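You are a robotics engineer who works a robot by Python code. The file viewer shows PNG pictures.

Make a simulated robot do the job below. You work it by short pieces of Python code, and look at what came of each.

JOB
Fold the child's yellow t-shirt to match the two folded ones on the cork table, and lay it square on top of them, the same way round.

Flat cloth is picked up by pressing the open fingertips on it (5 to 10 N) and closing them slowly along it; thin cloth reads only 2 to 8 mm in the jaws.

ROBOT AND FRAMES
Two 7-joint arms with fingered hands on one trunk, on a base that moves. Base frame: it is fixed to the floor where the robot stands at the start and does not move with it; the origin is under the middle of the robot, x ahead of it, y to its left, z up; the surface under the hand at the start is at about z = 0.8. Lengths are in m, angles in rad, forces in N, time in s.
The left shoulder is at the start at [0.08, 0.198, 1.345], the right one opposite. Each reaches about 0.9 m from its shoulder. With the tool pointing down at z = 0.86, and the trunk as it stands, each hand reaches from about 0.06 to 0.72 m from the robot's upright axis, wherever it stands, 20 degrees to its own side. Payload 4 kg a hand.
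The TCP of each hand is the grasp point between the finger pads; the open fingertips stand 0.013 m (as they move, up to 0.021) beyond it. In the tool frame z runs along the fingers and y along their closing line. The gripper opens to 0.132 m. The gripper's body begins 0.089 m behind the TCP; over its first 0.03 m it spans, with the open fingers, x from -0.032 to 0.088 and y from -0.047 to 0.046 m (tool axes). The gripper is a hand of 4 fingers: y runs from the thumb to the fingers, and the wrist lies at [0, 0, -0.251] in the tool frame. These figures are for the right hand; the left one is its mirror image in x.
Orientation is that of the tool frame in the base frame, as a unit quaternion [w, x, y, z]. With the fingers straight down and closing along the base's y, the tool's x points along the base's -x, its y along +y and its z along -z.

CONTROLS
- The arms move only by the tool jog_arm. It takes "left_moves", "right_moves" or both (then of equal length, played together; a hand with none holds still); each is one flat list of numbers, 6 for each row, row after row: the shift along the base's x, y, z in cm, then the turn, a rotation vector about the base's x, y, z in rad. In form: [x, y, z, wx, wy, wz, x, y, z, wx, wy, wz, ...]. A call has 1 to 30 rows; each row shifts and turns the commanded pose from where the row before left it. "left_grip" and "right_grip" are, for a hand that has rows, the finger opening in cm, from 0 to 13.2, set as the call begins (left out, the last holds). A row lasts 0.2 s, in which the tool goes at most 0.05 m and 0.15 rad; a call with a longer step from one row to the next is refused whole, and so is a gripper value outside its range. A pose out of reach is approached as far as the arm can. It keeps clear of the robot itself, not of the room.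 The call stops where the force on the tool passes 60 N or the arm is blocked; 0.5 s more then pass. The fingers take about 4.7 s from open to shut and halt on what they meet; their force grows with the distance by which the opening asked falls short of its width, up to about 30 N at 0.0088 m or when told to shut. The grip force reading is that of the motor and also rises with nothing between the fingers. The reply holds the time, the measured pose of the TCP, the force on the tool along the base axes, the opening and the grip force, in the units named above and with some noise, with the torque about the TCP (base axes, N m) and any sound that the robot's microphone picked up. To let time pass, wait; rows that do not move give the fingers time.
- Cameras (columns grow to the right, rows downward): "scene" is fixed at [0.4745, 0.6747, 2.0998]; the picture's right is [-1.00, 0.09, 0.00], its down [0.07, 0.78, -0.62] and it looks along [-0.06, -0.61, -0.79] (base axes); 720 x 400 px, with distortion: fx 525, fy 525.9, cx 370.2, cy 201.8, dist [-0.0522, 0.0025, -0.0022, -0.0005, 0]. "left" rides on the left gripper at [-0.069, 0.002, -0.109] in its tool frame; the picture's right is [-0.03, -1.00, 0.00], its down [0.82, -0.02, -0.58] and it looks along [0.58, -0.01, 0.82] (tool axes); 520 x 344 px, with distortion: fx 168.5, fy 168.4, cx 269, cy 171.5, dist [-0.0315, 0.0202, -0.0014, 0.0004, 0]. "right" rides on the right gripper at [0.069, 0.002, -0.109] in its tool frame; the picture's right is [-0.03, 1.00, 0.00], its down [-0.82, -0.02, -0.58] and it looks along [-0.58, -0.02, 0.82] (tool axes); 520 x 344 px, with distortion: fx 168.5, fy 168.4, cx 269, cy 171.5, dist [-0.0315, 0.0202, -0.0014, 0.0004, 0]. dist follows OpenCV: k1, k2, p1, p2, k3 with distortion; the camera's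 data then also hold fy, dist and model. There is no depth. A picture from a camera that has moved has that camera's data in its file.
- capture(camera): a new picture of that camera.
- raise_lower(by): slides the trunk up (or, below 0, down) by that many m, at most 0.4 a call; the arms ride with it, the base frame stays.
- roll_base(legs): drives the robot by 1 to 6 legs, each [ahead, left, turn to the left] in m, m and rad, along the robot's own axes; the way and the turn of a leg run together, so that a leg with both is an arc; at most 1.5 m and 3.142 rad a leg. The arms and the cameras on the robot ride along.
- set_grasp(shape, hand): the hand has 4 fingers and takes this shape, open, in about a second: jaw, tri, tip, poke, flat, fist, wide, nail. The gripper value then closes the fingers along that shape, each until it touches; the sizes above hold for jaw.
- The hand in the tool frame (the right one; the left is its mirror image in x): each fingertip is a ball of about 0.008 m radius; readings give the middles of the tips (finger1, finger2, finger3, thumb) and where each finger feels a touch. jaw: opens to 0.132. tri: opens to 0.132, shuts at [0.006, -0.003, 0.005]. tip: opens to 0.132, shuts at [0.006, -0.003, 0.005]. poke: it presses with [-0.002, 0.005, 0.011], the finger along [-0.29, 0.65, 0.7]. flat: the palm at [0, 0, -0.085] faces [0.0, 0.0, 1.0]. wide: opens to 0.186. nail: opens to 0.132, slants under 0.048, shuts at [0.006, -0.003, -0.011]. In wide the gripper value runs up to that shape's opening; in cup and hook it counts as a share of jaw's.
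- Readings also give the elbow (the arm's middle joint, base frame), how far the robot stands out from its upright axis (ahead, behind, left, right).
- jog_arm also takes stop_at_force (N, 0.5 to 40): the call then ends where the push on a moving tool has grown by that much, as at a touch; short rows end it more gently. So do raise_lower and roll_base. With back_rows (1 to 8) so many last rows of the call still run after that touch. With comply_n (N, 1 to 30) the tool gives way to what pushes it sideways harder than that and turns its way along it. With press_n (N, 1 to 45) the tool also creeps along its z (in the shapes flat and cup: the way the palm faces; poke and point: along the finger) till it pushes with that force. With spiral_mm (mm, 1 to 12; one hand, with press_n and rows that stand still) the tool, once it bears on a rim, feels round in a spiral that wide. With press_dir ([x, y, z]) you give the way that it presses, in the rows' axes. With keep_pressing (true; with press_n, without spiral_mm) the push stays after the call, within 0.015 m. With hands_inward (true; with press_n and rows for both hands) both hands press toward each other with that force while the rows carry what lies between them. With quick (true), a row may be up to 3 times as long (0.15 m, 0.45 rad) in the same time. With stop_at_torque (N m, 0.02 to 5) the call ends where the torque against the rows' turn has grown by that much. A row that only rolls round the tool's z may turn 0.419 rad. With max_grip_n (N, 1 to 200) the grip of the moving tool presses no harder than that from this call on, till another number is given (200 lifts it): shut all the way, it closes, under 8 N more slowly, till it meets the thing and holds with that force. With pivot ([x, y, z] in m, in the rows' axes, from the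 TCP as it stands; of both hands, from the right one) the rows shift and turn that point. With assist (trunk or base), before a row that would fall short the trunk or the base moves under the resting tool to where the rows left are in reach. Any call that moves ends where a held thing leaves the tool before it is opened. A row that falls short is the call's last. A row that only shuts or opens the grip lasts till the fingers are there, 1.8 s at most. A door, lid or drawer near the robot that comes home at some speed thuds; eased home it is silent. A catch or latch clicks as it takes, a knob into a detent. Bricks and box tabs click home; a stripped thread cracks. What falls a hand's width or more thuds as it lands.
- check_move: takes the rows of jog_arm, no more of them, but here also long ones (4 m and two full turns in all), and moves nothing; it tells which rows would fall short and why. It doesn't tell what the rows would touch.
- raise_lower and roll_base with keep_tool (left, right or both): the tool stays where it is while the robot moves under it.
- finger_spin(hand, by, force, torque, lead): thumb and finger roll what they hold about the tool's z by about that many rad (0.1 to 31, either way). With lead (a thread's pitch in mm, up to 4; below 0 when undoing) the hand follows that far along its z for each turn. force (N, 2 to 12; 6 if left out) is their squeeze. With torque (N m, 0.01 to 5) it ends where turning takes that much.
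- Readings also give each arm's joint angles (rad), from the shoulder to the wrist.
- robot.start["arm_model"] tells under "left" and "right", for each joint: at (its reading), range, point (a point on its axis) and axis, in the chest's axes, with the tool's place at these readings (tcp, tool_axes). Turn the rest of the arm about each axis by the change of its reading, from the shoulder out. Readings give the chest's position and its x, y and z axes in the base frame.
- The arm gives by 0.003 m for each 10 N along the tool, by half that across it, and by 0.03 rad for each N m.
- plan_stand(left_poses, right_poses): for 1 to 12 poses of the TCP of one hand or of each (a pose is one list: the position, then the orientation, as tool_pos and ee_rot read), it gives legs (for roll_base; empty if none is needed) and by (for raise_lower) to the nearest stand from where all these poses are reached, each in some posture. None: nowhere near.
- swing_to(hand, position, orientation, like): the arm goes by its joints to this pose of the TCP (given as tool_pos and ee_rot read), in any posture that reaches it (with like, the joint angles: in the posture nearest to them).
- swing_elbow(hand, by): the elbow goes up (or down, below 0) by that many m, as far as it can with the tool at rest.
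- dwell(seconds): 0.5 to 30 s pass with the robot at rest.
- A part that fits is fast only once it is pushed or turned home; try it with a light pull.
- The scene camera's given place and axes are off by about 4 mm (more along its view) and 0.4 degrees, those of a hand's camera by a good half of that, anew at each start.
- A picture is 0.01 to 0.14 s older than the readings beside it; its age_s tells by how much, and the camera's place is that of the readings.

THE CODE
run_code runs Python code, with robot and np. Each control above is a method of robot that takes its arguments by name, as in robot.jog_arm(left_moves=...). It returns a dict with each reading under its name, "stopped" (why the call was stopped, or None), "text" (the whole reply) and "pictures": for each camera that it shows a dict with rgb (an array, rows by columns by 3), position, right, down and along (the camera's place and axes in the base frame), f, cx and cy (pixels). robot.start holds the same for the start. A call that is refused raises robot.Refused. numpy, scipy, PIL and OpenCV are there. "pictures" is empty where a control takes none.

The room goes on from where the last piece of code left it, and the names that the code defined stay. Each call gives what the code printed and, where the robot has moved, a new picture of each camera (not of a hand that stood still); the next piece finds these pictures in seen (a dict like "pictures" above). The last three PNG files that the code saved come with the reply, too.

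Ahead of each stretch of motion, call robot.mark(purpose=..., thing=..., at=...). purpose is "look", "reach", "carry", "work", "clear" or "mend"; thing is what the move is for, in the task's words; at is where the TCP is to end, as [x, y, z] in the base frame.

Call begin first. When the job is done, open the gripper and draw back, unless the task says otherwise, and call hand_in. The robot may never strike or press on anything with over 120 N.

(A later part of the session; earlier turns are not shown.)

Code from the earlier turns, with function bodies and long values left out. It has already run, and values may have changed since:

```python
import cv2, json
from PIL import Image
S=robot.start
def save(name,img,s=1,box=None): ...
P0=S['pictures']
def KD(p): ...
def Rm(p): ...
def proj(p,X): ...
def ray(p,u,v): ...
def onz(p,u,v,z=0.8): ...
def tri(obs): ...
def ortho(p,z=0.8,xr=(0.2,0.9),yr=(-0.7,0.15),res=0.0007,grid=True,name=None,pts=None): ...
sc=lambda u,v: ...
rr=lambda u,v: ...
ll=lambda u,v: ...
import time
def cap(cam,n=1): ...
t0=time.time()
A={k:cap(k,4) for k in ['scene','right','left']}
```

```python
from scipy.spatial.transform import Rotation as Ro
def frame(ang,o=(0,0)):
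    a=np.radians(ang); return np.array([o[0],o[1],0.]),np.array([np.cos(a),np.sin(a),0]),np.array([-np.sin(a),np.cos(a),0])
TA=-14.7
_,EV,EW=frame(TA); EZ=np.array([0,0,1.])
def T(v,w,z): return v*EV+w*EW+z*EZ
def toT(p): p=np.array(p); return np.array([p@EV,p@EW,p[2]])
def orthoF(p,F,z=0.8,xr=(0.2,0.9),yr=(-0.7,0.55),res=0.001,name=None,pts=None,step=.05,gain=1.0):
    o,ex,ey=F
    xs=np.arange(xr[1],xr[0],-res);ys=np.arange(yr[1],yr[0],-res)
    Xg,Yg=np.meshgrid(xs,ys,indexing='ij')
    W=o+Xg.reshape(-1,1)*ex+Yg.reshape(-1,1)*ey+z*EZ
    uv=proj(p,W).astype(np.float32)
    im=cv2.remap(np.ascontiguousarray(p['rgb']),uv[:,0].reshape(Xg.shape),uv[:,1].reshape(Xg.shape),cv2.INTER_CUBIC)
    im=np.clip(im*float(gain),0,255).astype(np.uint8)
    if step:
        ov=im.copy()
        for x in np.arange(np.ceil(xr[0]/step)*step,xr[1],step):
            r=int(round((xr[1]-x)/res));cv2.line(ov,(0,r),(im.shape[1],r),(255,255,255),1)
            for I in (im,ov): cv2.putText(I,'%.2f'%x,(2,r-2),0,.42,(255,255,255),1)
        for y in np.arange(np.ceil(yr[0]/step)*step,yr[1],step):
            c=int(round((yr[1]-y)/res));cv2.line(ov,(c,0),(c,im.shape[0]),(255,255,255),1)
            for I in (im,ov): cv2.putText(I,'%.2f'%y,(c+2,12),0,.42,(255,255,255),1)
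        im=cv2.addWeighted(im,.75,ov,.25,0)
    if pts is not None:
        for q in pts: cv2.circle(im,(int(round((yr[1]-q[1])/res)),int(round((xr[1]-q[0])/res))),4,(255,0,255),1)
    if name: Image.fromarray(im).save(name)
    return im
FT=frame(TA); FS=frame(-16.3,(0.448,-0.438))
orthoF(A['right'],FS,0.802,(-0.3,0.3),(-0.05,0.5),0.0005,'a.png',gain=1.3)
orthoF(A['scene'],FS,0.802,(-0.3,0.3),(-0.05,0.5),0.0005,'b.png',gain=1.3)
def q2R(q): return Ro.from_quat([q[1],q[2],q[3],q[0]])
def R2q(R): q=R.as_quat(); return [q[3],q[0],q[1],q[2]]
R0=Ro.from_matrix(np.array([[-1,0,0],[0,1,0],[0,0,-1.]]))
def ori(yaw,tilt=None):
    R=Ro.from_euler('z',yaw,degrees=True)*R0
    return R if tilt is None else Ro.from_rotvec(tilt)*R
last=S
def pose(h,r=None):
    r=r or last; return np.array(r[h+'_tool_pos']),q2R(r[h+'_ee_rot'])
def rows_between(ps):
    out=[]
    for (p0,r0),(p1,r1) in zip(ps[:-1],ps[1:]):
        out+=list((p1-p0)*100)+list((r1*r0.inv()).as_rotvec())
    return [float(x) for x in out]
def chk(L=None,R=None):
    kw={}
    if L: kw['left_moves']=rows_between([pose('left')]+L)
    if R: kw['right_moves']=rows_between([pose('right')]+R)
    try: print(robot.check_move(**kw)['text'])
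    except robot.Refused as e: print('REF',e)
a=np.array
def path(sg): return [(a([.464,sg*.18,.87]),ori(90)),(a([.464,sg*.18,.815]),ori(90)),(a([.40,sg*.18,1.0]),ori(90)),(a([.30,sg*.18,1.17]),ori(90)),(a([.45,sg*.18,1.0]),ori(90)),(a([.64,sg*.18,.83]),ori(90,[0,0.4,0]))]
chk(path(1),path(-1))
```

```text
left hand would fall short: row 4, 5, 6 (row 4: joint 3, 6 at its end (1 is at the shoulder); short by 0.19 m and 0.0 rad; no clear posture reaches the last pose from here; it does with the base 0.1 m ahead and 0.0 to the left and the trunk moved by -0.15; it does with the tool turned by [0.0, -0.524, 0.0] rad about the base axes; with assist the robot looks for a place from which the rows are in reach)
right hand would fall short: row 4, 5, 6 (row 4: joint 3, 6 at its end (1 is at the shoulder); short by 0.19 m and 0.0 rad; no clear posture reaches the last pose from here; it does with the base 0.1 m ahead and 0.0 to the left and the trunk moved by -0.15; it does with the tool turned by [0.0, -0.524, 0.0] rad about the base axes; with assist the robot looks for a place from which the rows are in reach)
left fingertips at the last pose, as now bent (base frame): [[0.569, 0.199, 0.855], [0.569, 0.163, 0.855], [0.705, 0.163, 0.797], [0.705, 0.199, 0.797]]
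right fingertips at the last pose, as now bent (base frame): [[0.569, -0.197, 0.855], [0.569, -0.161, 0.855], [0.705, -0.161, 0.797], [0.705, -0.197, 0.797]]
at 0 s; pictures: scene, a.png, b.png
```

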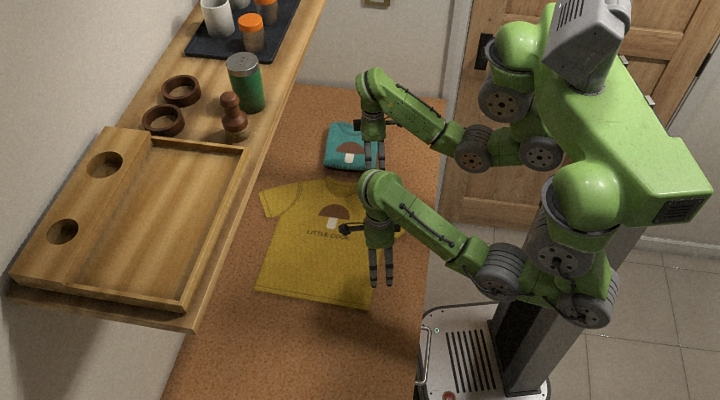

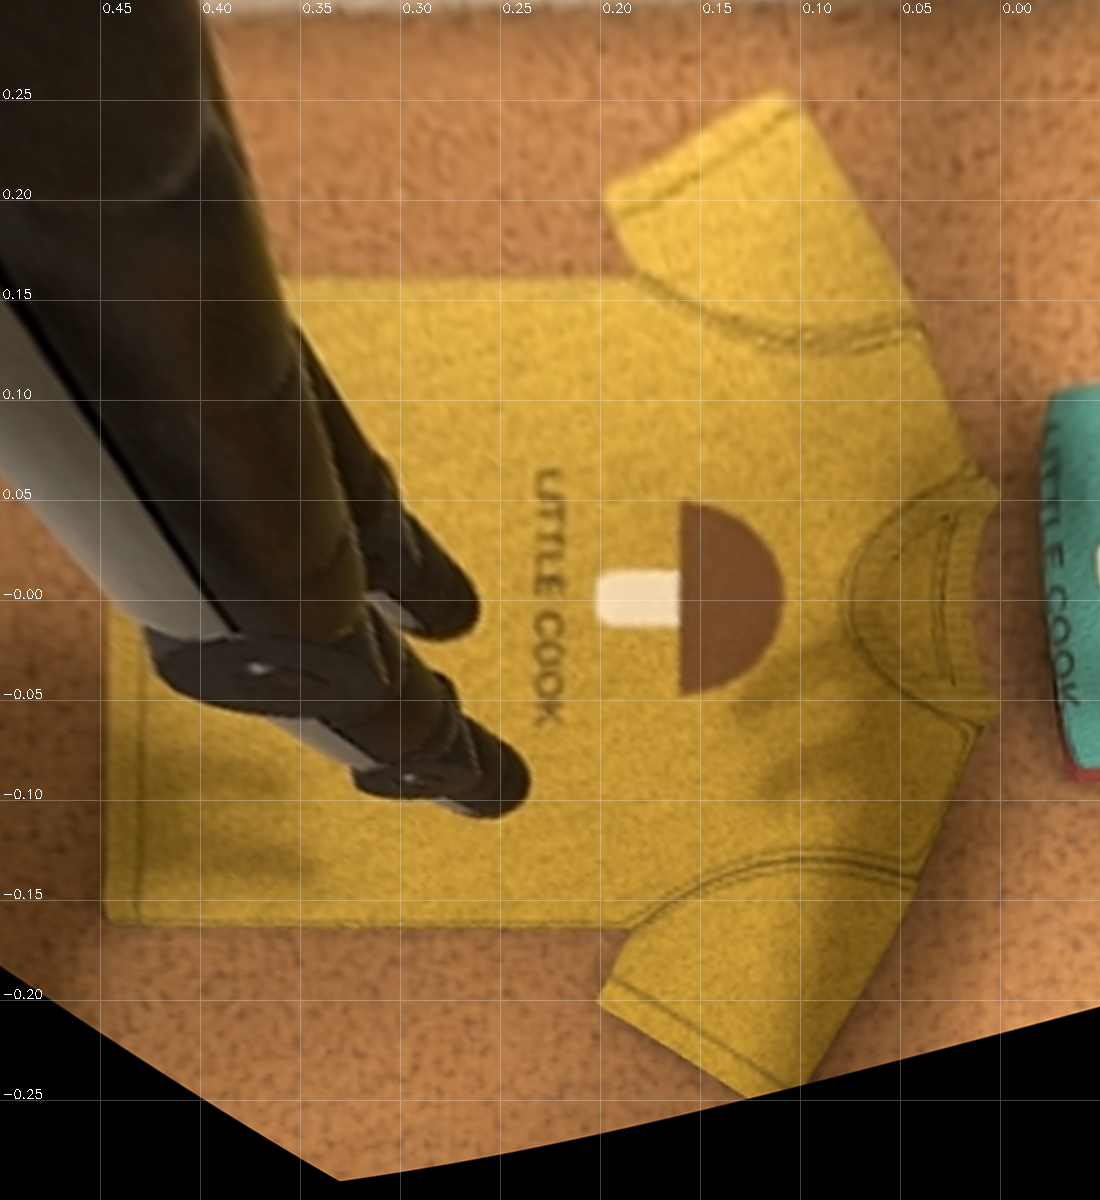

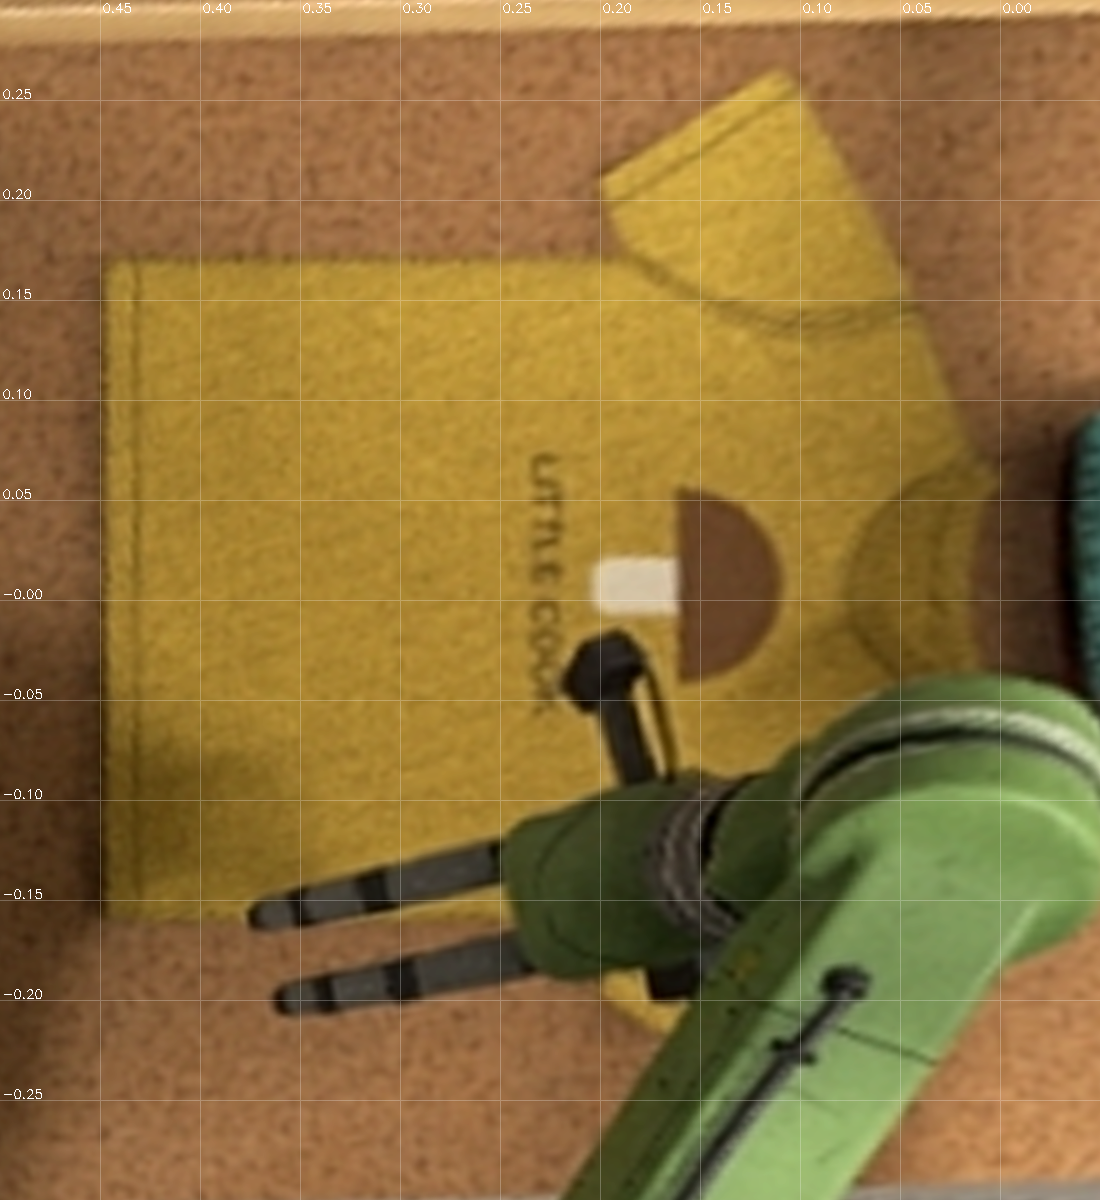

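```python
from scipy.optimize import least_squares
AM=S['arm_model']
def fk(h,q,full=False):
    m=AM[h]; R=np.eye(3); t=np.zeros(3); pts=[]
    for i in range(7):
        p=np.array(m['point'][i]); ax=np.array(m['axis'][i]); ax=ax/np.linalg.norm(ax)
        pts.append(R@p+t)
        Ri=Ro.from_rotvec(ax*(q[i]-m['at'][i])).as_matrix()
        t=R@(p-Ri@p)+t; R=R@Ri
    P=R@np.array(m['tcp'])+t; Rt=R@np.array(m['tool_axes']).T
    return (P,Rt,np.array(pts)) if full else (P,Rt)
def ik(h,p,R,chest=(0,0,1.3444),head=0,q0=None,tries=1):
    Rc=Ro.from_euler('z',head,degrees=True).as_matrix()
    pc=Rc.T@(np.array(p)-chest); Rr=Rc.T@R.as_matrix()
    rg=np.array(AM[h]['range']); q0=np.array(AM[h]['at'] if q0 is None else q0); q0=np.clip(q0,rg[:,0]+1e-3,rg[:,1]-1e-3)
    def f(q):
        P,Rt=fk(h,q); return np.r_[(P-pc),0.2*Ro.from_matrix(Rt@Rr.T).as_rotvec(),1e-3*(q-q0)]
    best=None
    for k in range(tries):
        qs=q0 if k==0 else np.random.uniform(rg[:,0],rg[:,1])
        r=least_squares(f,qs,bounds=(rg[:,0],rg[:,1]),max_nfev=60)
        e=np.linalg.norm(r.fun[:6])
        if best is None or e<best[1]: best=(r.x,e)
        if e<1e-3: break
    return best
# planar reach map for the right arm: range of forward tilt (deg, + = fingers point forward)
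qs=np.array(AM['right']['at']);qs[6]=1.0
t0=time.time()
for ch in (1.3444,1.43):
  print('chest',ch)
  for z in (0.815,0.9,1.0,1.08,1.16):
    line=''
    for v in (0.3,0.4,0.5,0.6,0.7):
        ok=[tl for tl in (-30,-15,0,15,30,45,60) if ik('right',[v,-.18,z],ori(90,[0,-np.radians(tl),0]),(0,0,ch),q0=qs)[1]<2e-3]
        line+='  v%.1f:%10s'%(v,(ok[0],ok[-1]) if ok else None)
    print(z,line)
print(time.time()-t0)
```

```text
chest 1.3444
0.815   v0.3: (-30, 60)  v0.4: (-30, 60)  v0.5: (-30, 60)  v0.6:   (0, 60)  v0.7:  (15, 60)
0.9   v0.3: (-15, 60)  v0.4: (-30, 60)  v0.5: (-30, 60)  v0.6: (-15, 60)  v0.7:  (15, 60)
1.0   v0.3:  (15, 30)  v0.4:   (0, 60)  v0.5: (-15, 60)  v0.6: (-15, 60)  v0.7:   (0, 60)
1.08   v0.3:  (30, 30)  v0.4:  (15, 60)  v0.5:  (15, 60)  v0.6: (-15, 60)  v0.7:   (0, 60)
1.16   v0.3:      None  v0.4:  (30, 60)  v0.5:  (30, 60)  v0.6:   (0, 60)  v0.7:   (0, 60)
chest 1.43
0.815   v0.3: (-30, 60)  v0.4: (-30, 60)  v0.5: (-15, 60)  v0.6:   (0, 60)  v0.7:  (45, 60)
0.9   v0.3: (-30, 60)  v0.4: (-30, 60)  v0.5: (-30, 60)  v0.6:   (0, 60)  v0.7:  (15, 60)
1.0   v0.3: (-15, 60)  v0.4: (-30, 60)  v0.5: (-30, 60)  v0.6: (-15, 60)  v0.7:   (0, 60)
1.08   v0.3:  (15, 30)  v0.4:   (0, 60)  v0.5: (-15, 60)  v0.6: (-15, 60)  v0.7:   (0, 60)
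1.16   v0.3:  (30, 30)  v0.4:  (15, 60)  v0.5:  (15, 60)  v0.6: (-15, 60)  v0.7:   (0, 60)
22.883675813674927
at 0 s; pictures: none, as the robot has not moved
```

```python
def SP(t,s,z): return FS[0]+t*FS[1]+s*FS[2]+z*EZ
gL=SP(0.092,0.418,0.815); gR=SP(0.092,0.064,0.815)
print(gL,gR,toT(gL),toT(gR))
def brief(r,hs=('left','right')):
    global last
    last=r
    print('t',r['t'],'stopped',r['stopped'],'base',r.get('robot x, y, heading'),'chest',r.get('chest position'))
    for h in hs:
        print(' ',h,'T',toT(r[h+'_tool_pos']).round(4),'F',r[h+'_contact_force'],'w',r[h+'_width'],'g',r[h+'_gripper_force'],'q',r[h+'_joint angles'])
robot.mark(purpose='reach',thing="yellow t-shirt, far side fold line",at=[float(x) for x in gR])
r=robot.roll_base(legs=[[0.03,0.0,float(np.radians(TA))]])
brief(r); print(r['text'])
```

```text
[ 0.65362077 -0.06262273  0.815     ] [ 0.55426476 -0.4023938   0.815     ] [0.64811731 0.10528852 0.815     ] [ 0.63823305 -0.24857346  0.815     ]
t 1.7 stopped None base [0.0274, -0.0028, -0.261] chest [0.0316, -0.0057, 1.3444]
  left T [0.4199 0.0043 1.02  ] F [0.3, 0.4, -0.3] w 0.132 g 0.1 q [-0.564, -0.553, 1.663, 0.955, 1.848, 2.859, -2.304]
  right T [ 0.3972 -0.3501  0.9981] F [-0.8, 2.8, 2.2] w 0.132 g 0.0 q [0.496, -0.733, 1.606, 1.187, 1.847, 2.861, -0.22]
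t: 1.7
left_tool_pos: [0.4072, -0.1024, 1.02]
left_ee_rot: [0.001, 0.131, 0.991, -0.001]
left_contact_force: [0.3, 0.4, -0.3]
left_ft_torque: [-0.09, 0.15, 0.06]
left_width: 0.132
left_gripper_force: 0.1
left_shape: jaw
left_fingertips: [[-0.0176, 0.0734, 0.0047], [0.0181, 0.0735, 0.005], [0.0184, -0.0744, 0.0053], [-0.0184, -0.0738, 0.0053]]
left_joint angles: [-0.564, -0.553, 1.663, 0.955, 1.848, 2.859, -2.304]
left_elbow: [0.211, 0.109, 1.159]
right_tool_pos: [0.2954, -0.4394, 0.9981]
right_ee_rot: [-0.002, 0.129, 0.992, 0.001]
right_contact_force: [-0.8, 2.8, 2.2]
right_ft_torque: [-0.43, -0.15, 0.08]
right_width: 0.132
right_gripper_force: 0.0
right_shape: jaw
right_fingertips: [[0.0184, 0.0738, 0.0048], [-0.0179, 0.0738, 0.0044], [-0.0178, -0.0742, 0.0055], [0.0176, -0.0737, 0.0057]]
right_joint angles: [0.496, -0.733, 1.606, 1.187, 1.847, 2.861, -0.22]
right_elbow: [0.086, -0.242, 1.139]
trunk travel left (down, up): [-0.754, 0.086]
robot x, y, heading: [0.0274, -0.0028, -0.261]
stands out: [0.48, 0.28, 0.32, 0.44]
chest position: [0.0316, -0.0057, 1.3444]
chest axes: [[0.9669, -0.2553, -0.0017], [0.2553, 0.9669, 0.0011], [0.0014, -0.0014, 1.0]]
at 2 s; pictures: scene, right, left
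```

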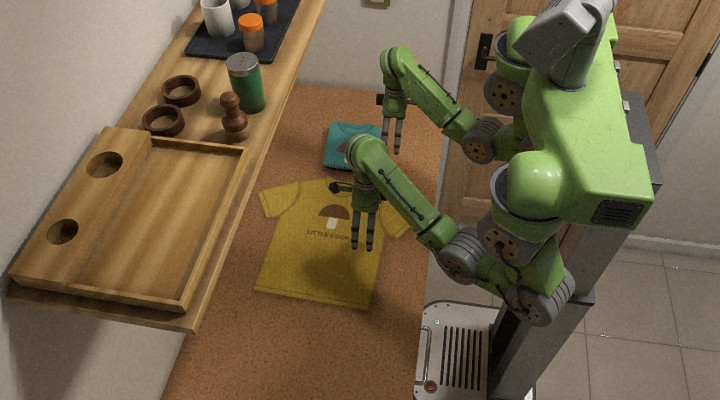

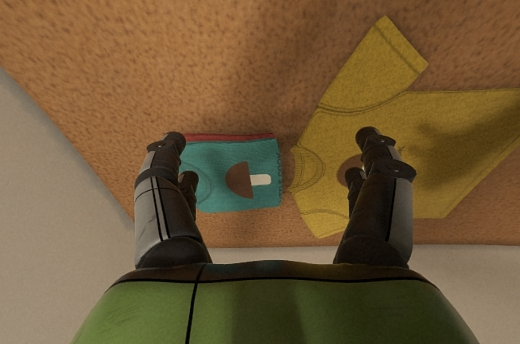

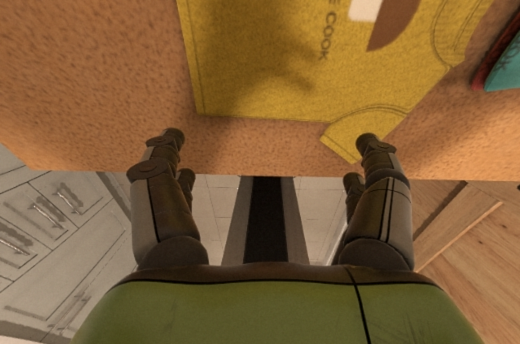

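```python
B=dict(seen)
orthoF(B['right'],FS,0.802,(-0.3,0.3),(-0.3,0.5),0.0007,'a.png',gain=1.3)
orthoF(B['right'],FT,0.828,(0.42,0.68),(-0.58,-0.28),0.0003,'b.png',gain=1.3,step=.02)
def oT(yaw=90,tilt=0,side=0):
    # yaw about z in table frame; tilt>0: fingers point toward the wall; side>0: fingers point left
    return Ro.from_rotvec(np.radians(side)*EV)*Ro.from_rotvec(-np.radians(tilt)*EW)*ori(TA+yaw)
YS=90-1.6
def p1(g,dw):
    v,w,_=toT(g)
    return [(T(v,w,.86),oT(YS)),(T(v,w,.815),oT(YS)),(T(v,w+dw*.2,.92),oT(YS,15)),(T(v+.01,w+dw*.6,1.04),oT(YS,35)),(T(.67,w+dw,1.17),oT(90,55)),(T(.5,w+dw,1.0),oT(90,45)),(T(.33,w+dw,.825),oT(90,35))]
chk(p1(gL,.16),p1(gR,.16))
```

```text
left hand would fall short: row 7 (row 7: joint 4, 5 at its end (1 is at the shoulder); short by 0.191 m and 0.14 rad; no clear posture reaches the last pose from here; it does with the base 0.1 m ahead and 0.0 to the left; it does with the tool turned by [-0.07, -0.262, 0.0] rad about the base axes; with assist the robot looks for a place from which the rows are in reach)
left fingertips at the last pose, as now bent (base frame): [[0.334, 0.206, 0.779], [0.325, 0.171, 0.779], [0.442, 0.141, 0.864], [0.451, 0.176, 0.864]]
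right fingertips at the last pose, as now bent (base frame): [[0.235, -0.171, 0.779], [0.244, -0.136, 0.78], [0.362, -0.167, 0.865], [0.352, -0.202, 0.864]]
at 2 s; pictures: scene, a.png, b.png
```

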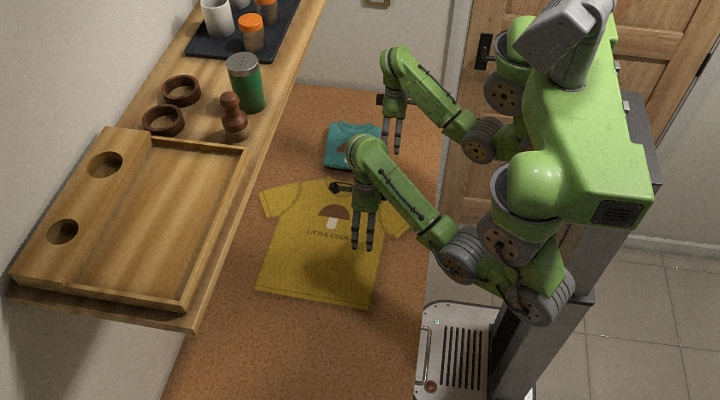

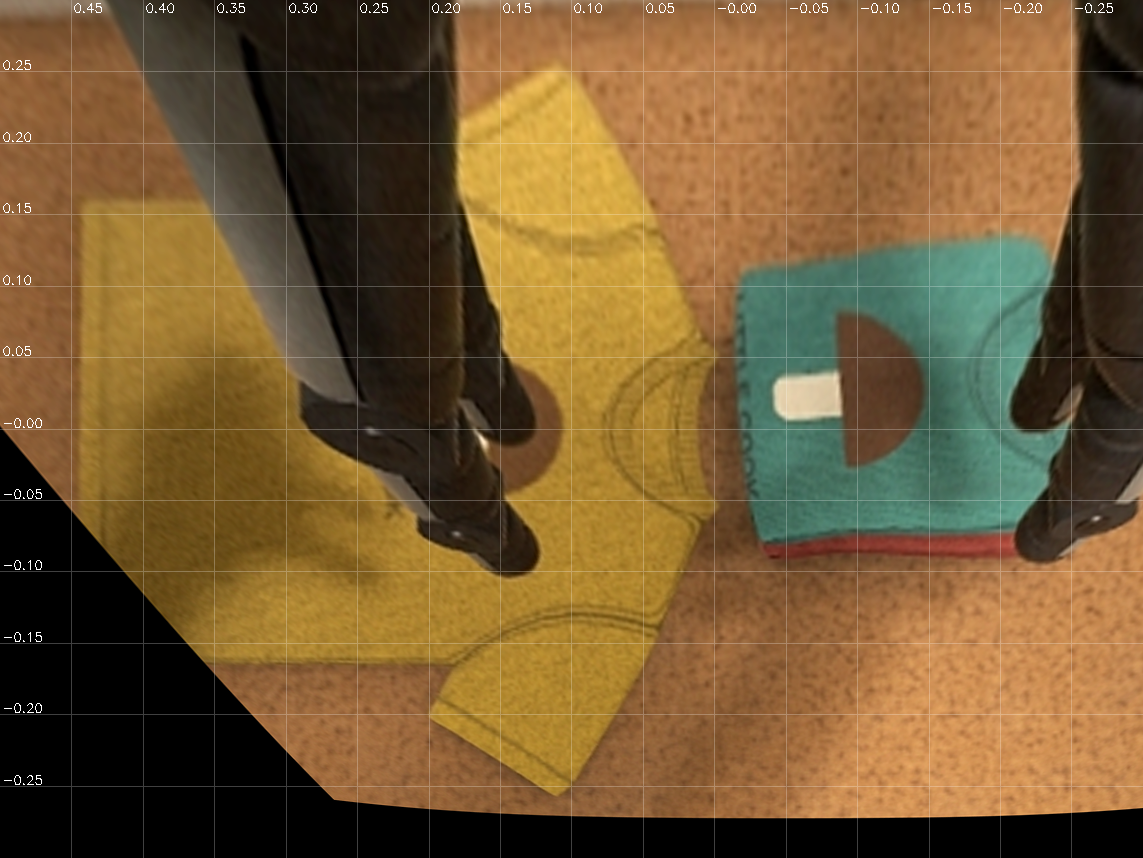

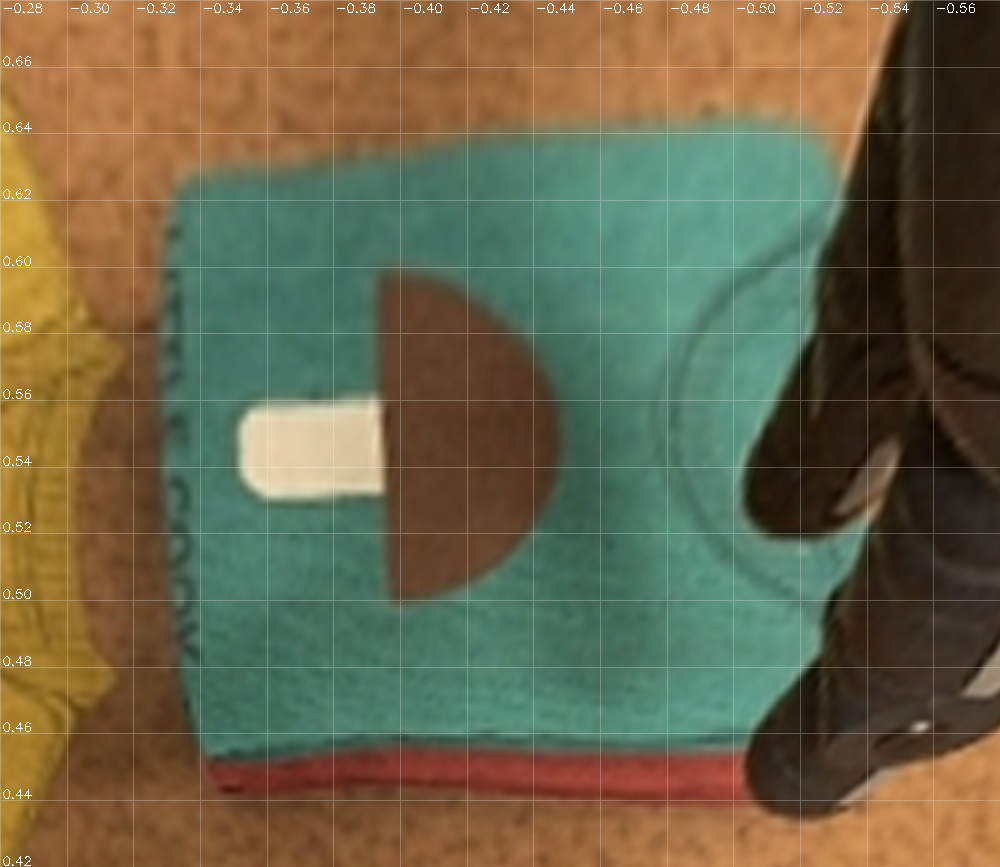

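```python
def chk(L=None,R=None,short=True):
    kw={}
    if L: kw['left_moves']=rows_between([pose('left')]+L)
    if R: kw['right_moves']=rows_between([pose('right')]+R)
    try:
        t=robot.check_move(**kw)['text']
        t='\n'.join(l[:230] for l in t.split('\n') if 'fingertips' not in l) if short else t
        print(t)
    except robot.Refused as e: print('REF',e)
def p1(g,dw,t1,t2,t3,ve=.33):
    v,w,_=toT(g)
    return [(T(v,w,.86),oT(YS)),(T(v,w,.815),oT(YS)),(T(v,w+dw*.2,.92),oT(YS,10)),(T(v+.01,w+dw*.6,1.04),oT(YS,30)),(T(.67,w+dw,1.17),oT(90,t1)),(T(.5,w+dw,1.0),oT(90,t2)),(T(ve,w+dw,.825),oT(90,t3))]
for args in [(.16,55,40,20),(.16,55,35,25),(.12,55,40,30),(.16,55,40,30,.35),(.14,55,40,25,.35)]:
    print(args); chk(p1(gL,*args),p1(gR,*args))
def track(h,path,n=6,q=None,chest=None,head=None,pr=True):
    chest=last['chest position'] if chest is None else chest
    head=np.degrees(last['robot x, y, heading'][2]) if head is None else head
    q=np.array(last[h+'_joint angles']) if q is None else q
    ps=[pose(h)]+path
    for (p0,r0),(p1_,r1) in zip(ps[:-1],ps[1:]):
        for u in np.linspace(0,1,n+1)[1:]:
            q,e=ik(h,p0+(p1_-p0)*u,Ro.from_rotvec((r1*r0.inv()).as_rotvec()*u)*r0,chest,head,q)
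        if pr: print(h,toT(p1_).round(3),q.round(2),round(e,4))
    return q
track('left',p1(gL,.16,55,40,25));track('right',p1(gR,.16,55,40,25))
```

```text
(0.16, 55, 40, 20)
left hand would fall short: row 7 (row 7: the arm would meet the robot's body; short by 0.104 m and 0.157 rad; no clear posture reaches the last pose from here; it does with the base 0.071 m ahead and 0.071 to the left; it does wi
(0.16, 55, 35, 25)
left hand would fall short: row 7 (row 7: the arm would meet the robot's body; short by 0.108 m and 0.07 rad; no clear posture reaches the last pose from here; it does with the base 0.1 m ahead and 0.0 to the left; it does with th
(0.12, 55, 40, 30)
left hand would fall short: row 7 (row 7: the arm would meet the robot's body; short by 0.154 m and 0.105 rad; no clear posture reaches the last pose from here; it does with the base 0.1 m ahead and 0.0 to the left; it does with t
(0.16, 55, 40, 30, 0.35)
left hand would fall short: row 7 (row 7: the arm would meet the robot's body; short by 0.12 m and 0.087 rad; no clear posture reaches the last pose from here; it does with the base 0.1 m ahead and 0.0 to the left; it does with th
(0.14, 55, 40, 25, 0.35)
left hand would fall short: row 7 (row 7: the arm would meet the robot's body; short by 0.114 m and 0.122 rad; the last pose is in reach with the trunk moved by -0.2 m; with assist the robot looks for a place from which the rows a
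left [0.648 0.105 0.86 ] [-0.17  0.55  0.29  0.83  2.45  2.05 -0.54] 0.0
left [0.648 0.105 0.815] [-0.17  0.62  0.16  0.75  2.55  1.86 -0.44] 0.0
left [0.648 0.137 0.92 ] [-0.12  0.31  0.5   1.11  2.35  2.18 -0.67] 0.0
left [0.658 0.201 1.04 ] [ 0.01  0.11  0.7   1.46  2.38  2.18 -0.79] 0.0
left [0.67  0.265 1.17 ] [ 0.19  0.07  0.72  1.75  2.66  1.93 -0.73] 0.0
left [0.5   0.265 1.   ] [ 0.28 -0.49  0.59  2.14  2.71  1.89 -0.82] 0.0
left [0.33  0.265 0.825] [ 0.49 -0.54 -0.21  2.45  2.86  1.57 -0.96] 0.0043
right [ 0.638 -0.249  0.86 ] [ 0.1   0.38  0.64  0.59  2.49  1.98 -0.72] 0.0
right [ 0.638 -0.249  0.815] [ 0.1   0.45  0.5   0.56  2.57  1.81 -0.64] 0.0
right [ 0.638 -0.217  0.92 ] [ 0.04  0.13  0.87  0.85  2.45  2.06 -0.71] 0.0
right [ 0.648 -0.153  1.04 ] [-0.11 -0.09  1.06  1.2   2.41  2.04 -0.57] 0.0
right [ 0.67  -0.089  1.17 ] [-0.29 -0.12  1.08  1.44  2.35  1.77 -0.36] 0.0
right [ 0.5   -0.089  1.   ] [-0.44 -0.68  0.95  1.85  2.31  1.78 -0.19] 0.0
right [ 0.33  -0.089  0.825] [-0.75 -0.93  0.62  1.93  2.38  1.56  0.32] 0.0
at 2 s; pictures: scene
```

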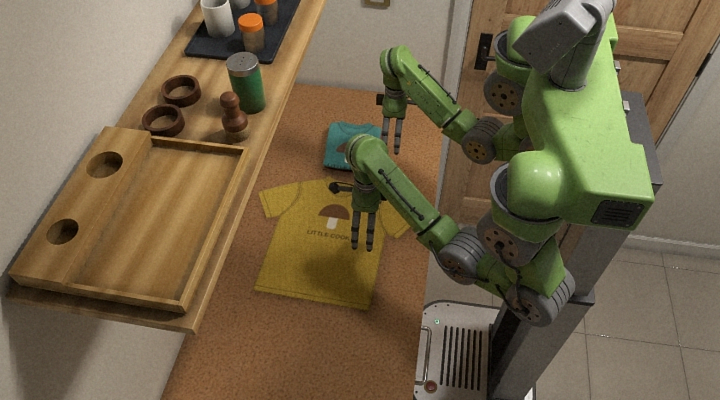

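```python
def okp(L=None,R=None):
    kw={}
    if L: kw['left_moves']=rows_between([pose('left')]+L)
    if R: kw['right_moves']=rows_between([pose('right')]+R)
    try: t=robot.check_move(**kw)['text']
    except robot.Refused as e: return 'REF '+str(e)
    b=[l[:120] for l in t.split('\n') if 'fall short' in l]
    return ' | '.join(b) if b else 'ok'
def p1(g,dw,t1,t2,t3,ve=.33,sd=0):
    v,w,_=toT(g)
    return [(T(v,w,.86),oT(YS)),(T(v,w,.815),oT(YS)),(T(v,w+dw*.2,.92),oT(YS,10)),(T(v+.01,w+dw*.6,1.04),oT(YS,30)),(T(ve+.34,w+dw,1.17),oT(90,t1)),(T(ve+.17,w+dw,1.0),oT(90,t2,sd/2)),(T(ve+.08,w+dw,.91),oT(90,(t2+t3)/2,sd)),(T(ve,w+dw,.825),oT(90,t3,sd))]
for args in [(.16,50,25,0),(.16,50,25,10),(.16,50,25,15,.36),(.16,50,30,20,.38),(.16,50,30,20,.35,10),(.16,50,30,20,.35,-10),(.05,50,30,20,.35),(.0,50,30,20,.35),(.22,50,30,20,.35),(.16,45,20,20,.35)]:
    print(args,okp(p1(gL,*args),p1(gR,*args)))
```

```text
(0.16, 50, 25, 0) ok
(0.16, 50, 25, 10) left hand would fall short: row 8 (row 8: the arm would meet the robot's body; short by 0.015 m and 0.017 rad; the last 
(0.16, 50, 25, 15, 0.36) ok
(0.16, 50, 30, 20, 0.38) ok
(0.16, 50, 30, 20, 0.35, 10) left hand would fall short: row 8 (row 8: the arm would meet the robot's body; short by 0.067 m and 0.052 rad; the last 
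(0.16, 50, 30, 20, 0.35, -10) left hand would fall short: row 8 (row 8: the arm would meet the robot's body; short by 0.02 m and 0.017 rad; the last p
(0.05, 50, 30, 20, 0.35) ok
(0.0, 50, 30, 20, 0.35) right hand would fall short: row 8 (row 8: the arm would meet the robot's body; short by 0.057 m and 0.052 rad; the last
(0.22, 50, 30, 20, 0.35) ok
(0.16, 45, 20, 20, 0.35) left hand would fall short: row 8 (row 8: the arm would meet the robot's body; short by 0.039 m and 0.0 rad; the last po
at 2 s; pictures: scene
```

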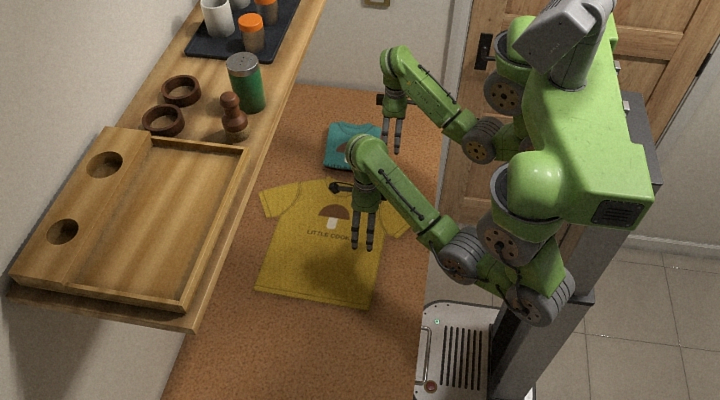

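```python
from scipy.interpolate import PchipInterpolator
from scipy.spatial.transform import RotationSpline
def plan(paths,step=0.03,rstep=0.12,ease=True,starts=None):
    # paths: {hand:[(p,R),...]} same number of waypoints; smooth joint timing
    hs=list(paths); P={h:[(starts or {}).get(h,pose(h))]+list(paths[h]) for h in hs}
    n=len(P[hs[0]])
    d=[max(max(np.linalg.norm(P[h][i+1][0]-P[h][i][0])/step,(P[h][i+1][1]*P[h][i][1].inv()).magnitude()/rstep) for h in hs)+1e-6 for i in range(n-1)]
    u=np.r_[0,np.cumsum(d)]
    N=int(np.ceil(u[-1]))+(2 if ease else 0); N=max(N,1)
    while True:
        wts=np.ones(N)
        if ease and N>=5: wts[0]=wts[-1]=.4; wts[1]=wts[-2]=.8
        uu=np.r_[0,np.cumsum(wts)]/wts.sum()*u[-1]; uu[-1]=u[-1]
        out={}
        for h in hs:
            pp=PchipInterpolator(u,np.array([toT(x[0]) for x in P[h]]))(uu)
            rv=[np.zeros(3)]
            for i in range(n-1): rv.append(rv[-1]+(P[h][i+1][1]*P[h][i][1].inv()).as_rotvec())
            Rs=[]
            for x in uu:
                i=min(np.searchsorted(u,x,side='right')-1,n-2); f=(x-u[i])/(u[i+1]-u[i])
                Rs.append(Ro.from_rotvec((P[h][i+1][1]*P[h][i][1].inv()).as_rotvec()*f)*P[h][i][1])
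            out[h]=np.array(rows_between([(T(*p),R) for p,R in zip(pp,Rs)])).reshape(-1,6)
        if all(np.linalg.norm(o[:,:3],axis=1).max()<4.9 and np.linalg.norm(o[:,3:],axis=1).max()<.147 for o in out.values()): return out
        N+=1
def run(rows,grip=None,test=True,**kw):
    N=len(next(iter(rows.values()))); r=None
    k=int(np.ceil(N/30)); cuts=np.linspace(0,N,k+1).round().astype(int)
    for a_,b_ in zip(cuts[:-1],cuts[1:]):
        args={h+'_moves':[float(x) for x in rows[h][a_:b_].ravel()] for h in rows}
        if test:
            t=robot.check_move(**args)['text']
            if 'fall short' in t: print('NOT RUN',t); return None
        if grip is not None:
            for h in rows:
                g=grip.get(h) if isinstance(grip,dict) else grip
                if g is not None: args[h+'_grip']=g
        r=robot.jog_arm(**args,**kw); brief(r,list(rows))
        if r['stopped']: break
    return r
def go(L=None,R=None,grip=None,step=.03,rstep=.12,ease=True,**kw):
    paths={}
    if L: paths['left']=L
    if R: paths['right']=R
    return run(plan(paths,step,rstep,ease),grip,**kw)
def still(n,hs=('left','right'),grip=None,**kw):
    return run({h:np.zeros((n,6)) for h in hs},grip,test=False,**kw)
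up=lambda p,z:np.array([p[0],p[1],z])
robot.mark(purpose='reach',thing="yellow t-shirt, far side fold line",at=[float(x) for x in gR])
t0=time.time()
r=go([(up(gL,.90)-.05*EV,oT(YS-15)),(up(gL,.835),oT(YS))],[(up(gR,.90)-.05*EV,oT(YS-15)),(up(gR,.835),oT(YS))],grip=4.6)
print(time.time()-t0); print(r['text'])
```

```text
t 6.3 stopped None base [0.0275, -0.0028, -0.261] chest [0.0338, -0.0054, 1.3404]
  left T [0.6462 0.1061 0.8357] F [1.2, -3.2, -1.7] w 0.0442 g 0.0 q [-0.175, 0.508, 0.391, 0.698, 2.508, 1.944, -0.483]
  right T [ 0.6363 -0.2474  0.8361] F [3.7, 2.9, 3.6] w 0.0456 g 0.1 q [0.101, 0.354, 0.716, 0.475, 2.55, 1.873, -0.672]
16.74783730506897
t: 6.3
left_tool_pos: [0.652, -0.0614, 0.8357]
left_ee_rot: [-0.001, -0.6, 0.8, 0.001]
left_contact_force: [1.2, -3.2, -1.7]
left_ft_torque: [1.3, 0.25, 0.29]
left_width: 0.0442
left_gripper_force: 0.0
left_shape: jaw
left_fingertips: [[-0.018, 0.0304, 0.0059], [0.0188, 0.0308, 0.0063], [0.0176, -0.0309, 0.0055], [-0.0177, -0.0308, 0.0056]]
left_joint angles: [-0.175, 0.508, 0.391, 0.698, 2.508, 1.944, -0.483]
left_elbow: [0.371, 0.068, 1.117]
right_tool_pos: [0.5527, -0.4008, 0.8361]
right_ee_rot: [0.001, -0.6, 0.8, 0.003]
right_contact_force: [3.7, 2.9, 3.6]
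right_ft_torque: [-0.33, 0.57, -0.05]
right_width: 0.0456
right_gripper_force: 0.1
right_shape: jaw
right_fingertips: [[0.0179, 0.0294, 0.0048], [-0.0184, 0.0302, 0.0051], [-0.0185, -0.0304, 0.0048], [0.0183, -0.0314, 0.0054]]
right_joint angles: [0.101, 0.354, 0.716, 0.475, 2.55, 1.873, -0.672]
right_elbow: [0.265, -0.294, 1.134]
left joints allow a turn about the tool's z of: [2.618, -3.491]
right joints allow a turn about the tool's z of: [3.665, -2.443]
trunk travel left (down, up): [-0.754, 0.086]
robot x, y, heading: [0.0275, -0.0028, -0.261]
stands out: [0.68, 0.28, 0.28, 0.35]
chest position: [0.0338, -0.0054, 1.3404]
chest axes: [[0.9669, -0.2553, -0.0032], [0.2553, 0.9669, 0.0004], [0.003, -0.0012, 1.0]]
at 6 s; pictures: scene, right, left
```

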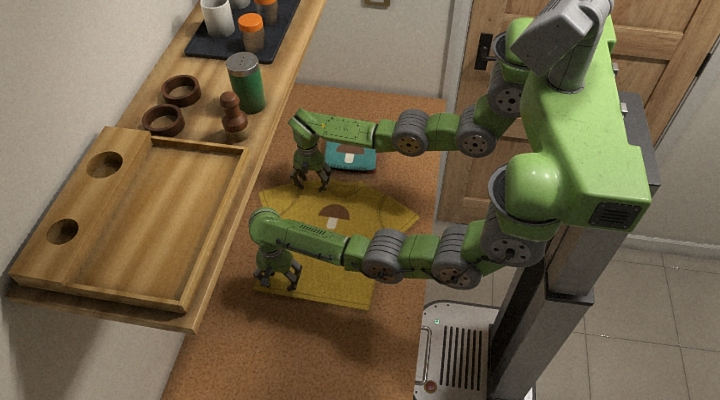

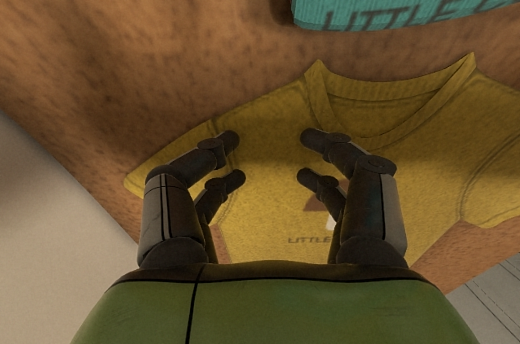

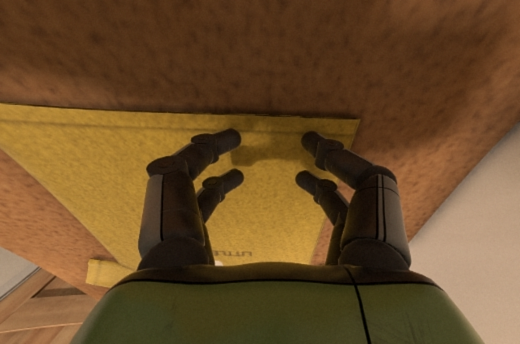

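```python
def tips(h,r=None):
    r=r or last; p,R=pose(h,r); return p+R.apply(np.array(r[h+'_fingertips']))
def inF(F,X): X=np.atleast_2d(X)-F[0]; return np.c_[X@F[1],X@F[2],X[:,2]]
print(inF(FS,tips('left')).round(4),inF(FS,tips('right')).round(4))
orthoF(seen['right'],FS,0.802,(-0.1,0.28),(-0.06,0.2),0.0004,'a.png',pts=inF(FS,tips('right')),gain=1.5,step=.02)
orthoF(seen['left'],FS,0.802,(-0.1,0.28),(0.25,0.5),0.0004,'b.png',pts=inF(FS,tips('left')),gain=1.5,step=.02)
C=dict(seen)
```

```text
[[0.0597 0.4367 0.8299]
 [0.0593 0.3999 0.8295]
 [0.121  0.4011 0.8301]
 [0.1209 0.4364 0.83  ]] [[0.0606 0.0472 0.8313]
 [0.0598 0.0835 0.8312]
 [0.1204 0.0836 0.8313]
 [0.1214 0.0468 0.8305]]
at 6 s; pictures: a.png, b.png
```

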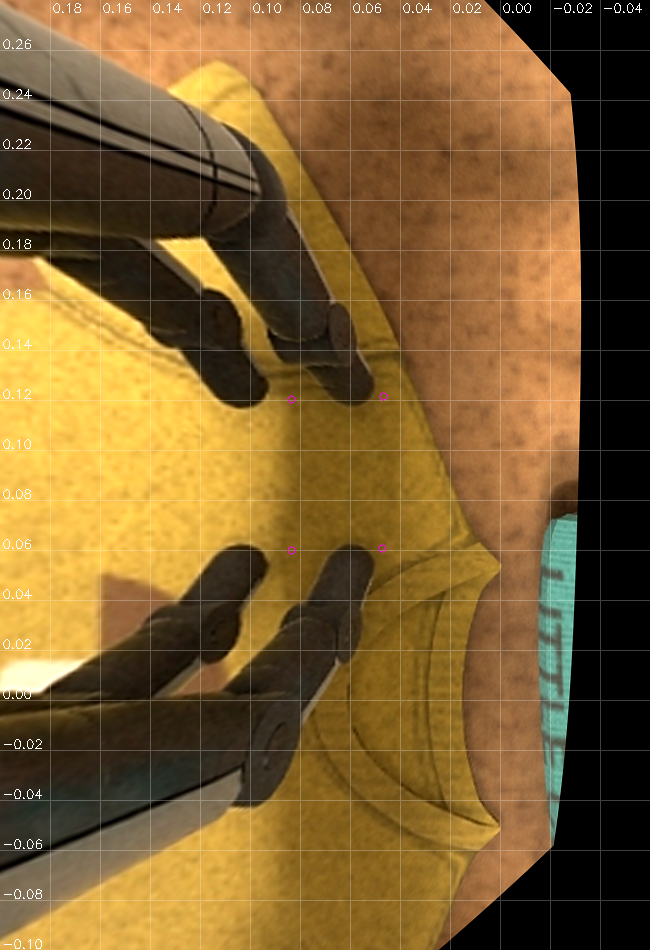

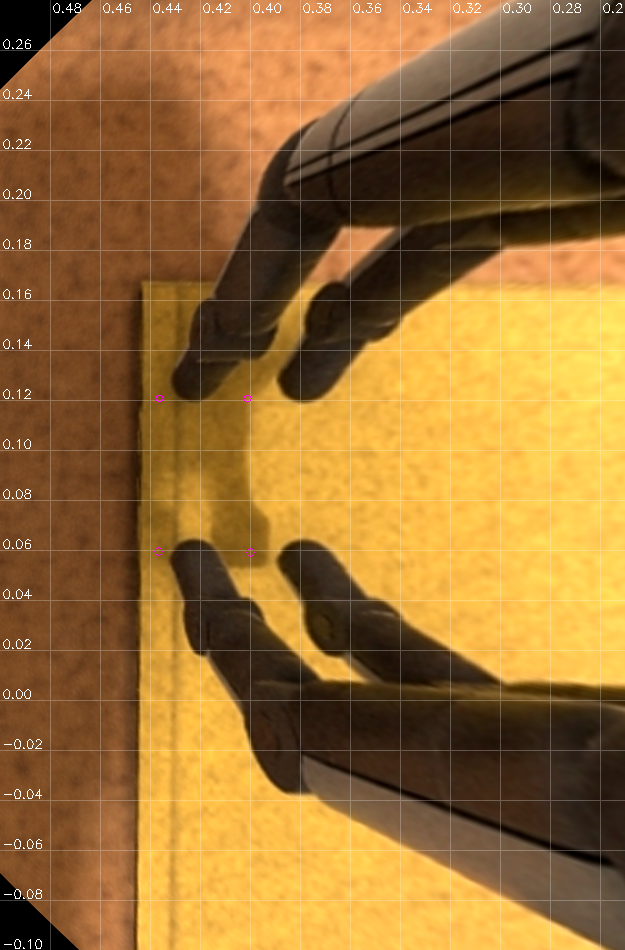

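```python
robot.mark(purpose='reach',thing="yellow t-shirt, pinch at hem and shoulder",at=[float(x) for x in gR])
d=(FS[1]*0.002-FS[2]*0.002*0)*100
rows={'left':np.array([[*(d/2-FS[2]*.1+[0,0,-.7]),0,0,0]]*2+[[0]*6]*6),'right':np.array([[*(d/2+[0,0,-.7]),0,0,0]]*2+[[0]*6]*6)}
r=run(rows,test=False,press_n=7)
print(r['text'])
```

```text
t 8.4 stopped None base [0.0275, -0.0028, -0.261] chest [0.0323, -0.0051, 1.3404]
  left T [0.6492 0.1048 0.8163] F [-3.2, 1.5, 7.1] w 0.0461 g 0.1 q [-0.175, 0.569, 0.305, 0.651, 2.559, 1.845, -0.433]
  right T [ 0.638  -0.248   0.8232] F [2.2, 3.0, 4.3] w 0.0456 g 0.1 q [0.103, 0.394, 0.649, 0.459, 2.574, 1.82, -0.648]
t: 8.4
left_tool_pos: [0.6545, -0.0634, 0.8163]
left_ee_rot: [0.0, -0.6, 0.8, 0.0]
left_contact_force: [-3.2, 1.5, 7.1]
left_mean force: [-1.96, 0.64, 7.11]
left_ft_torque: [0.56, -0.11, 0.57]
left_width: 0.0461
left_gripper_force: 0.1
left_shape: jaw
left_fingertips: [[-0.0182, 0.0313, 0.0049], [0.0176, 0.0311, 0.0053], [0.0177, -0.0291, 0.0049], [-0.0177, -0.0317, 0.0053]]
left_joint angles: [-0.175, 0.569, 0.305, 0.651, 2.559, 1.845, -0.433]
left_elbow: [0.378, 0.065, 1.119]
right_tool_pos: [0.5542, -0.4018, 0.8232]
right_ee_rot: [0.001, -0.6, 0.8, 0.003]
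right_contact_force: [2.2, 3.0, 4.3]
right_mean force: [2.44, 2.83, 4.29]
right_ft_torque: [-0.46, 0.25, -0.03]
right_width: 0.0456
right_gripper_force: 0.1
right_shape: jaw
right_fingertips: [[0.0179, 0.0294, 0.0048], [-0.0184, 0.0302, 0.0051], [-0.0185, -0.0304, 0.0048], [0.0183, -0.0314, 0.0054]]
right_joint angles: [0.103, 0.394, 0.649, 0.459, 2.574, 1.82, -0.648]
right_elbow: [0.27, -0.296, 1.132]
left joints allow a turn about the tool's z of: [2.618, -3.316]
right joints allow a turn about the tool's z of: [3.665, -2.443]
trunk travel left (down, up): [-0.754, 0.086]
robot x, y, heading: [0.0275, -0.0028, -0.261]
stands out: [0.69, 0.28, 0.28, 0.35]
chest position: [0.0323, -0.0051, 1.3404]
chest axes: [[0.9669, -0.2553, -0.002], [0.2553, 0.9669, 0.0004], [0.0018, -0.0009, 1.0]]
at 8 s; pictures: scene, right, left
```

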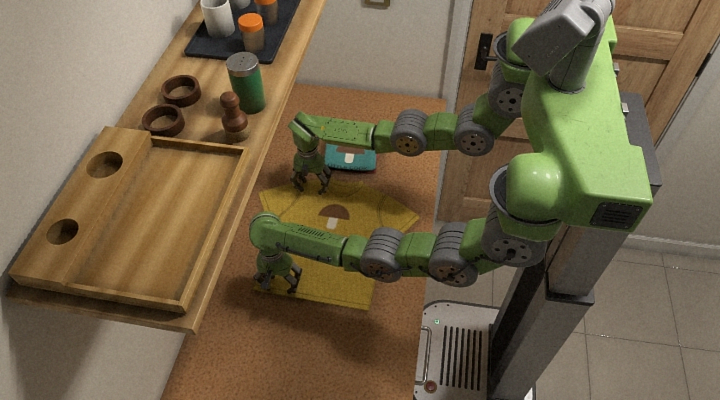

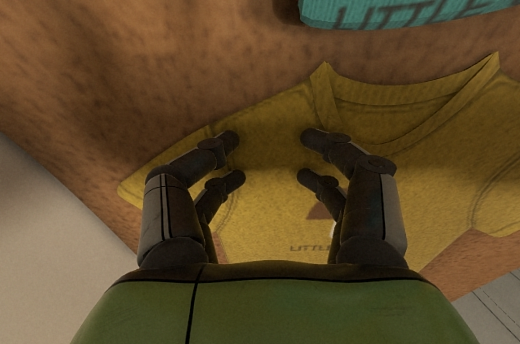

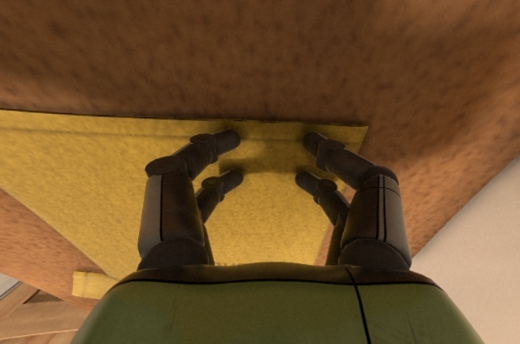

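```python
r=run({'right':np.array([[0,0,-.3,0,0,0]]*2+[[0]*6]*4)},test=False,press_n=9)
brief(r); print([l for l in r['text'].split('\n') if 'touch' in l or 'mean' in l])
```

```text
t 9.8 stopped None base [0.0275, -0.0028, -0.261] chest [0.0318, -0.0045, 1.3405]
  right T [ 0.6383 -0.2475  0.8156] F [2.4, 3.5, 7.6] w 0.0461 g 0.0 q [0.103, 0.414, 0.616, 0.454, 2.59, 1.789, -0.634]
t 9.8 stopped None base [0.0275, -0.0028, -0.261] chest [0.0318, -0.0045, 1.3405]
  left T [0.6491 0.1046 0.8164] F [-1.0, 1.5, 6.7] w 0.0449 g 0.1 q [-0.176, 0.569, 0.304, 0.653, 2.56, 1.843, -0.431]
  right T [ 0.6383 -0.2475  0.8156] F [2.4, 3.5, 7.6] w 0.0461 g 0.0 q [0.103, 0.414, 0.616, 0.454, 2.59, 1.789, -0.634]
['left_mean force: [-1.79, 1.22, 6.5]', 'right_mean force: [1.99, 3.3, 5.84]']
at 10 s; pictures: scene, right
```

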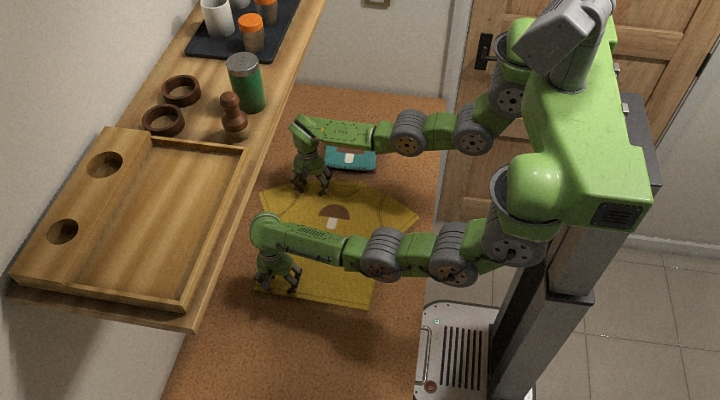

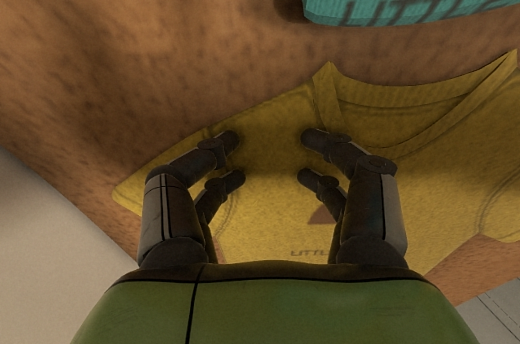

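```python
rows={'left':np.zeros((10,6)),'right':np.zeros((10,6))}; rows['right'][0,2]=-.1
r=run(rows,grip=0,test=False,press_n=9)
print([l for l in r['text'].split('\n') if 'touch' in l or 'mean' in l or 'finger' in l])
save('a.png',r['pictures']['right']['rgb'],3,(100,30,460,270)) if 'right' in r['pictures'] else None
save('b.png',r['pictures']['left']['rgb'],3,(100,30,460,270)) if 'left' in r['pictures'] else None
```

```text
t 12.3 stopped None base [0.0275, -0.0028, -0.261] chest [0.0319, -0.0047, 1.3405]
  left T [0.651  0.1037 0.8168] F [1.5, -3.8, 9.7] w 0.0 g 16.0 q [-0.178, 0.579, 0.297, 0.646, 2.562, 1.836, -0.424]
  right T [ 0.6391 -0.2476  0.8167] F [1.9, 3.1, 7.6] w 0.0 g 30.3 q [0.103, 0.415, 0.616, 0.454, 2.59, 1.792, -0.635]
['left_mean force: [-0.99, -1.44, 8.67]', 'left_fingertips: [[-0.0185, 0.0219, 0.0065], [0.018, 0.0207, 0.0051], [0.0182, -0.0044, 0.0057], [-0.0183, -0.0008, 0.0055]]', 'right_mean force: [1.16, 3.59, 9.42]', 'right_fingertips: [[0.0174, 0.0144, 0.0063], [-0.0178, 0.0116, 0.0065], [-0.0185, -0.0063, 0.0062], [0.0186, -0.0036, 0.0061]]']
at 12 s; pictures: scene, right, left
```

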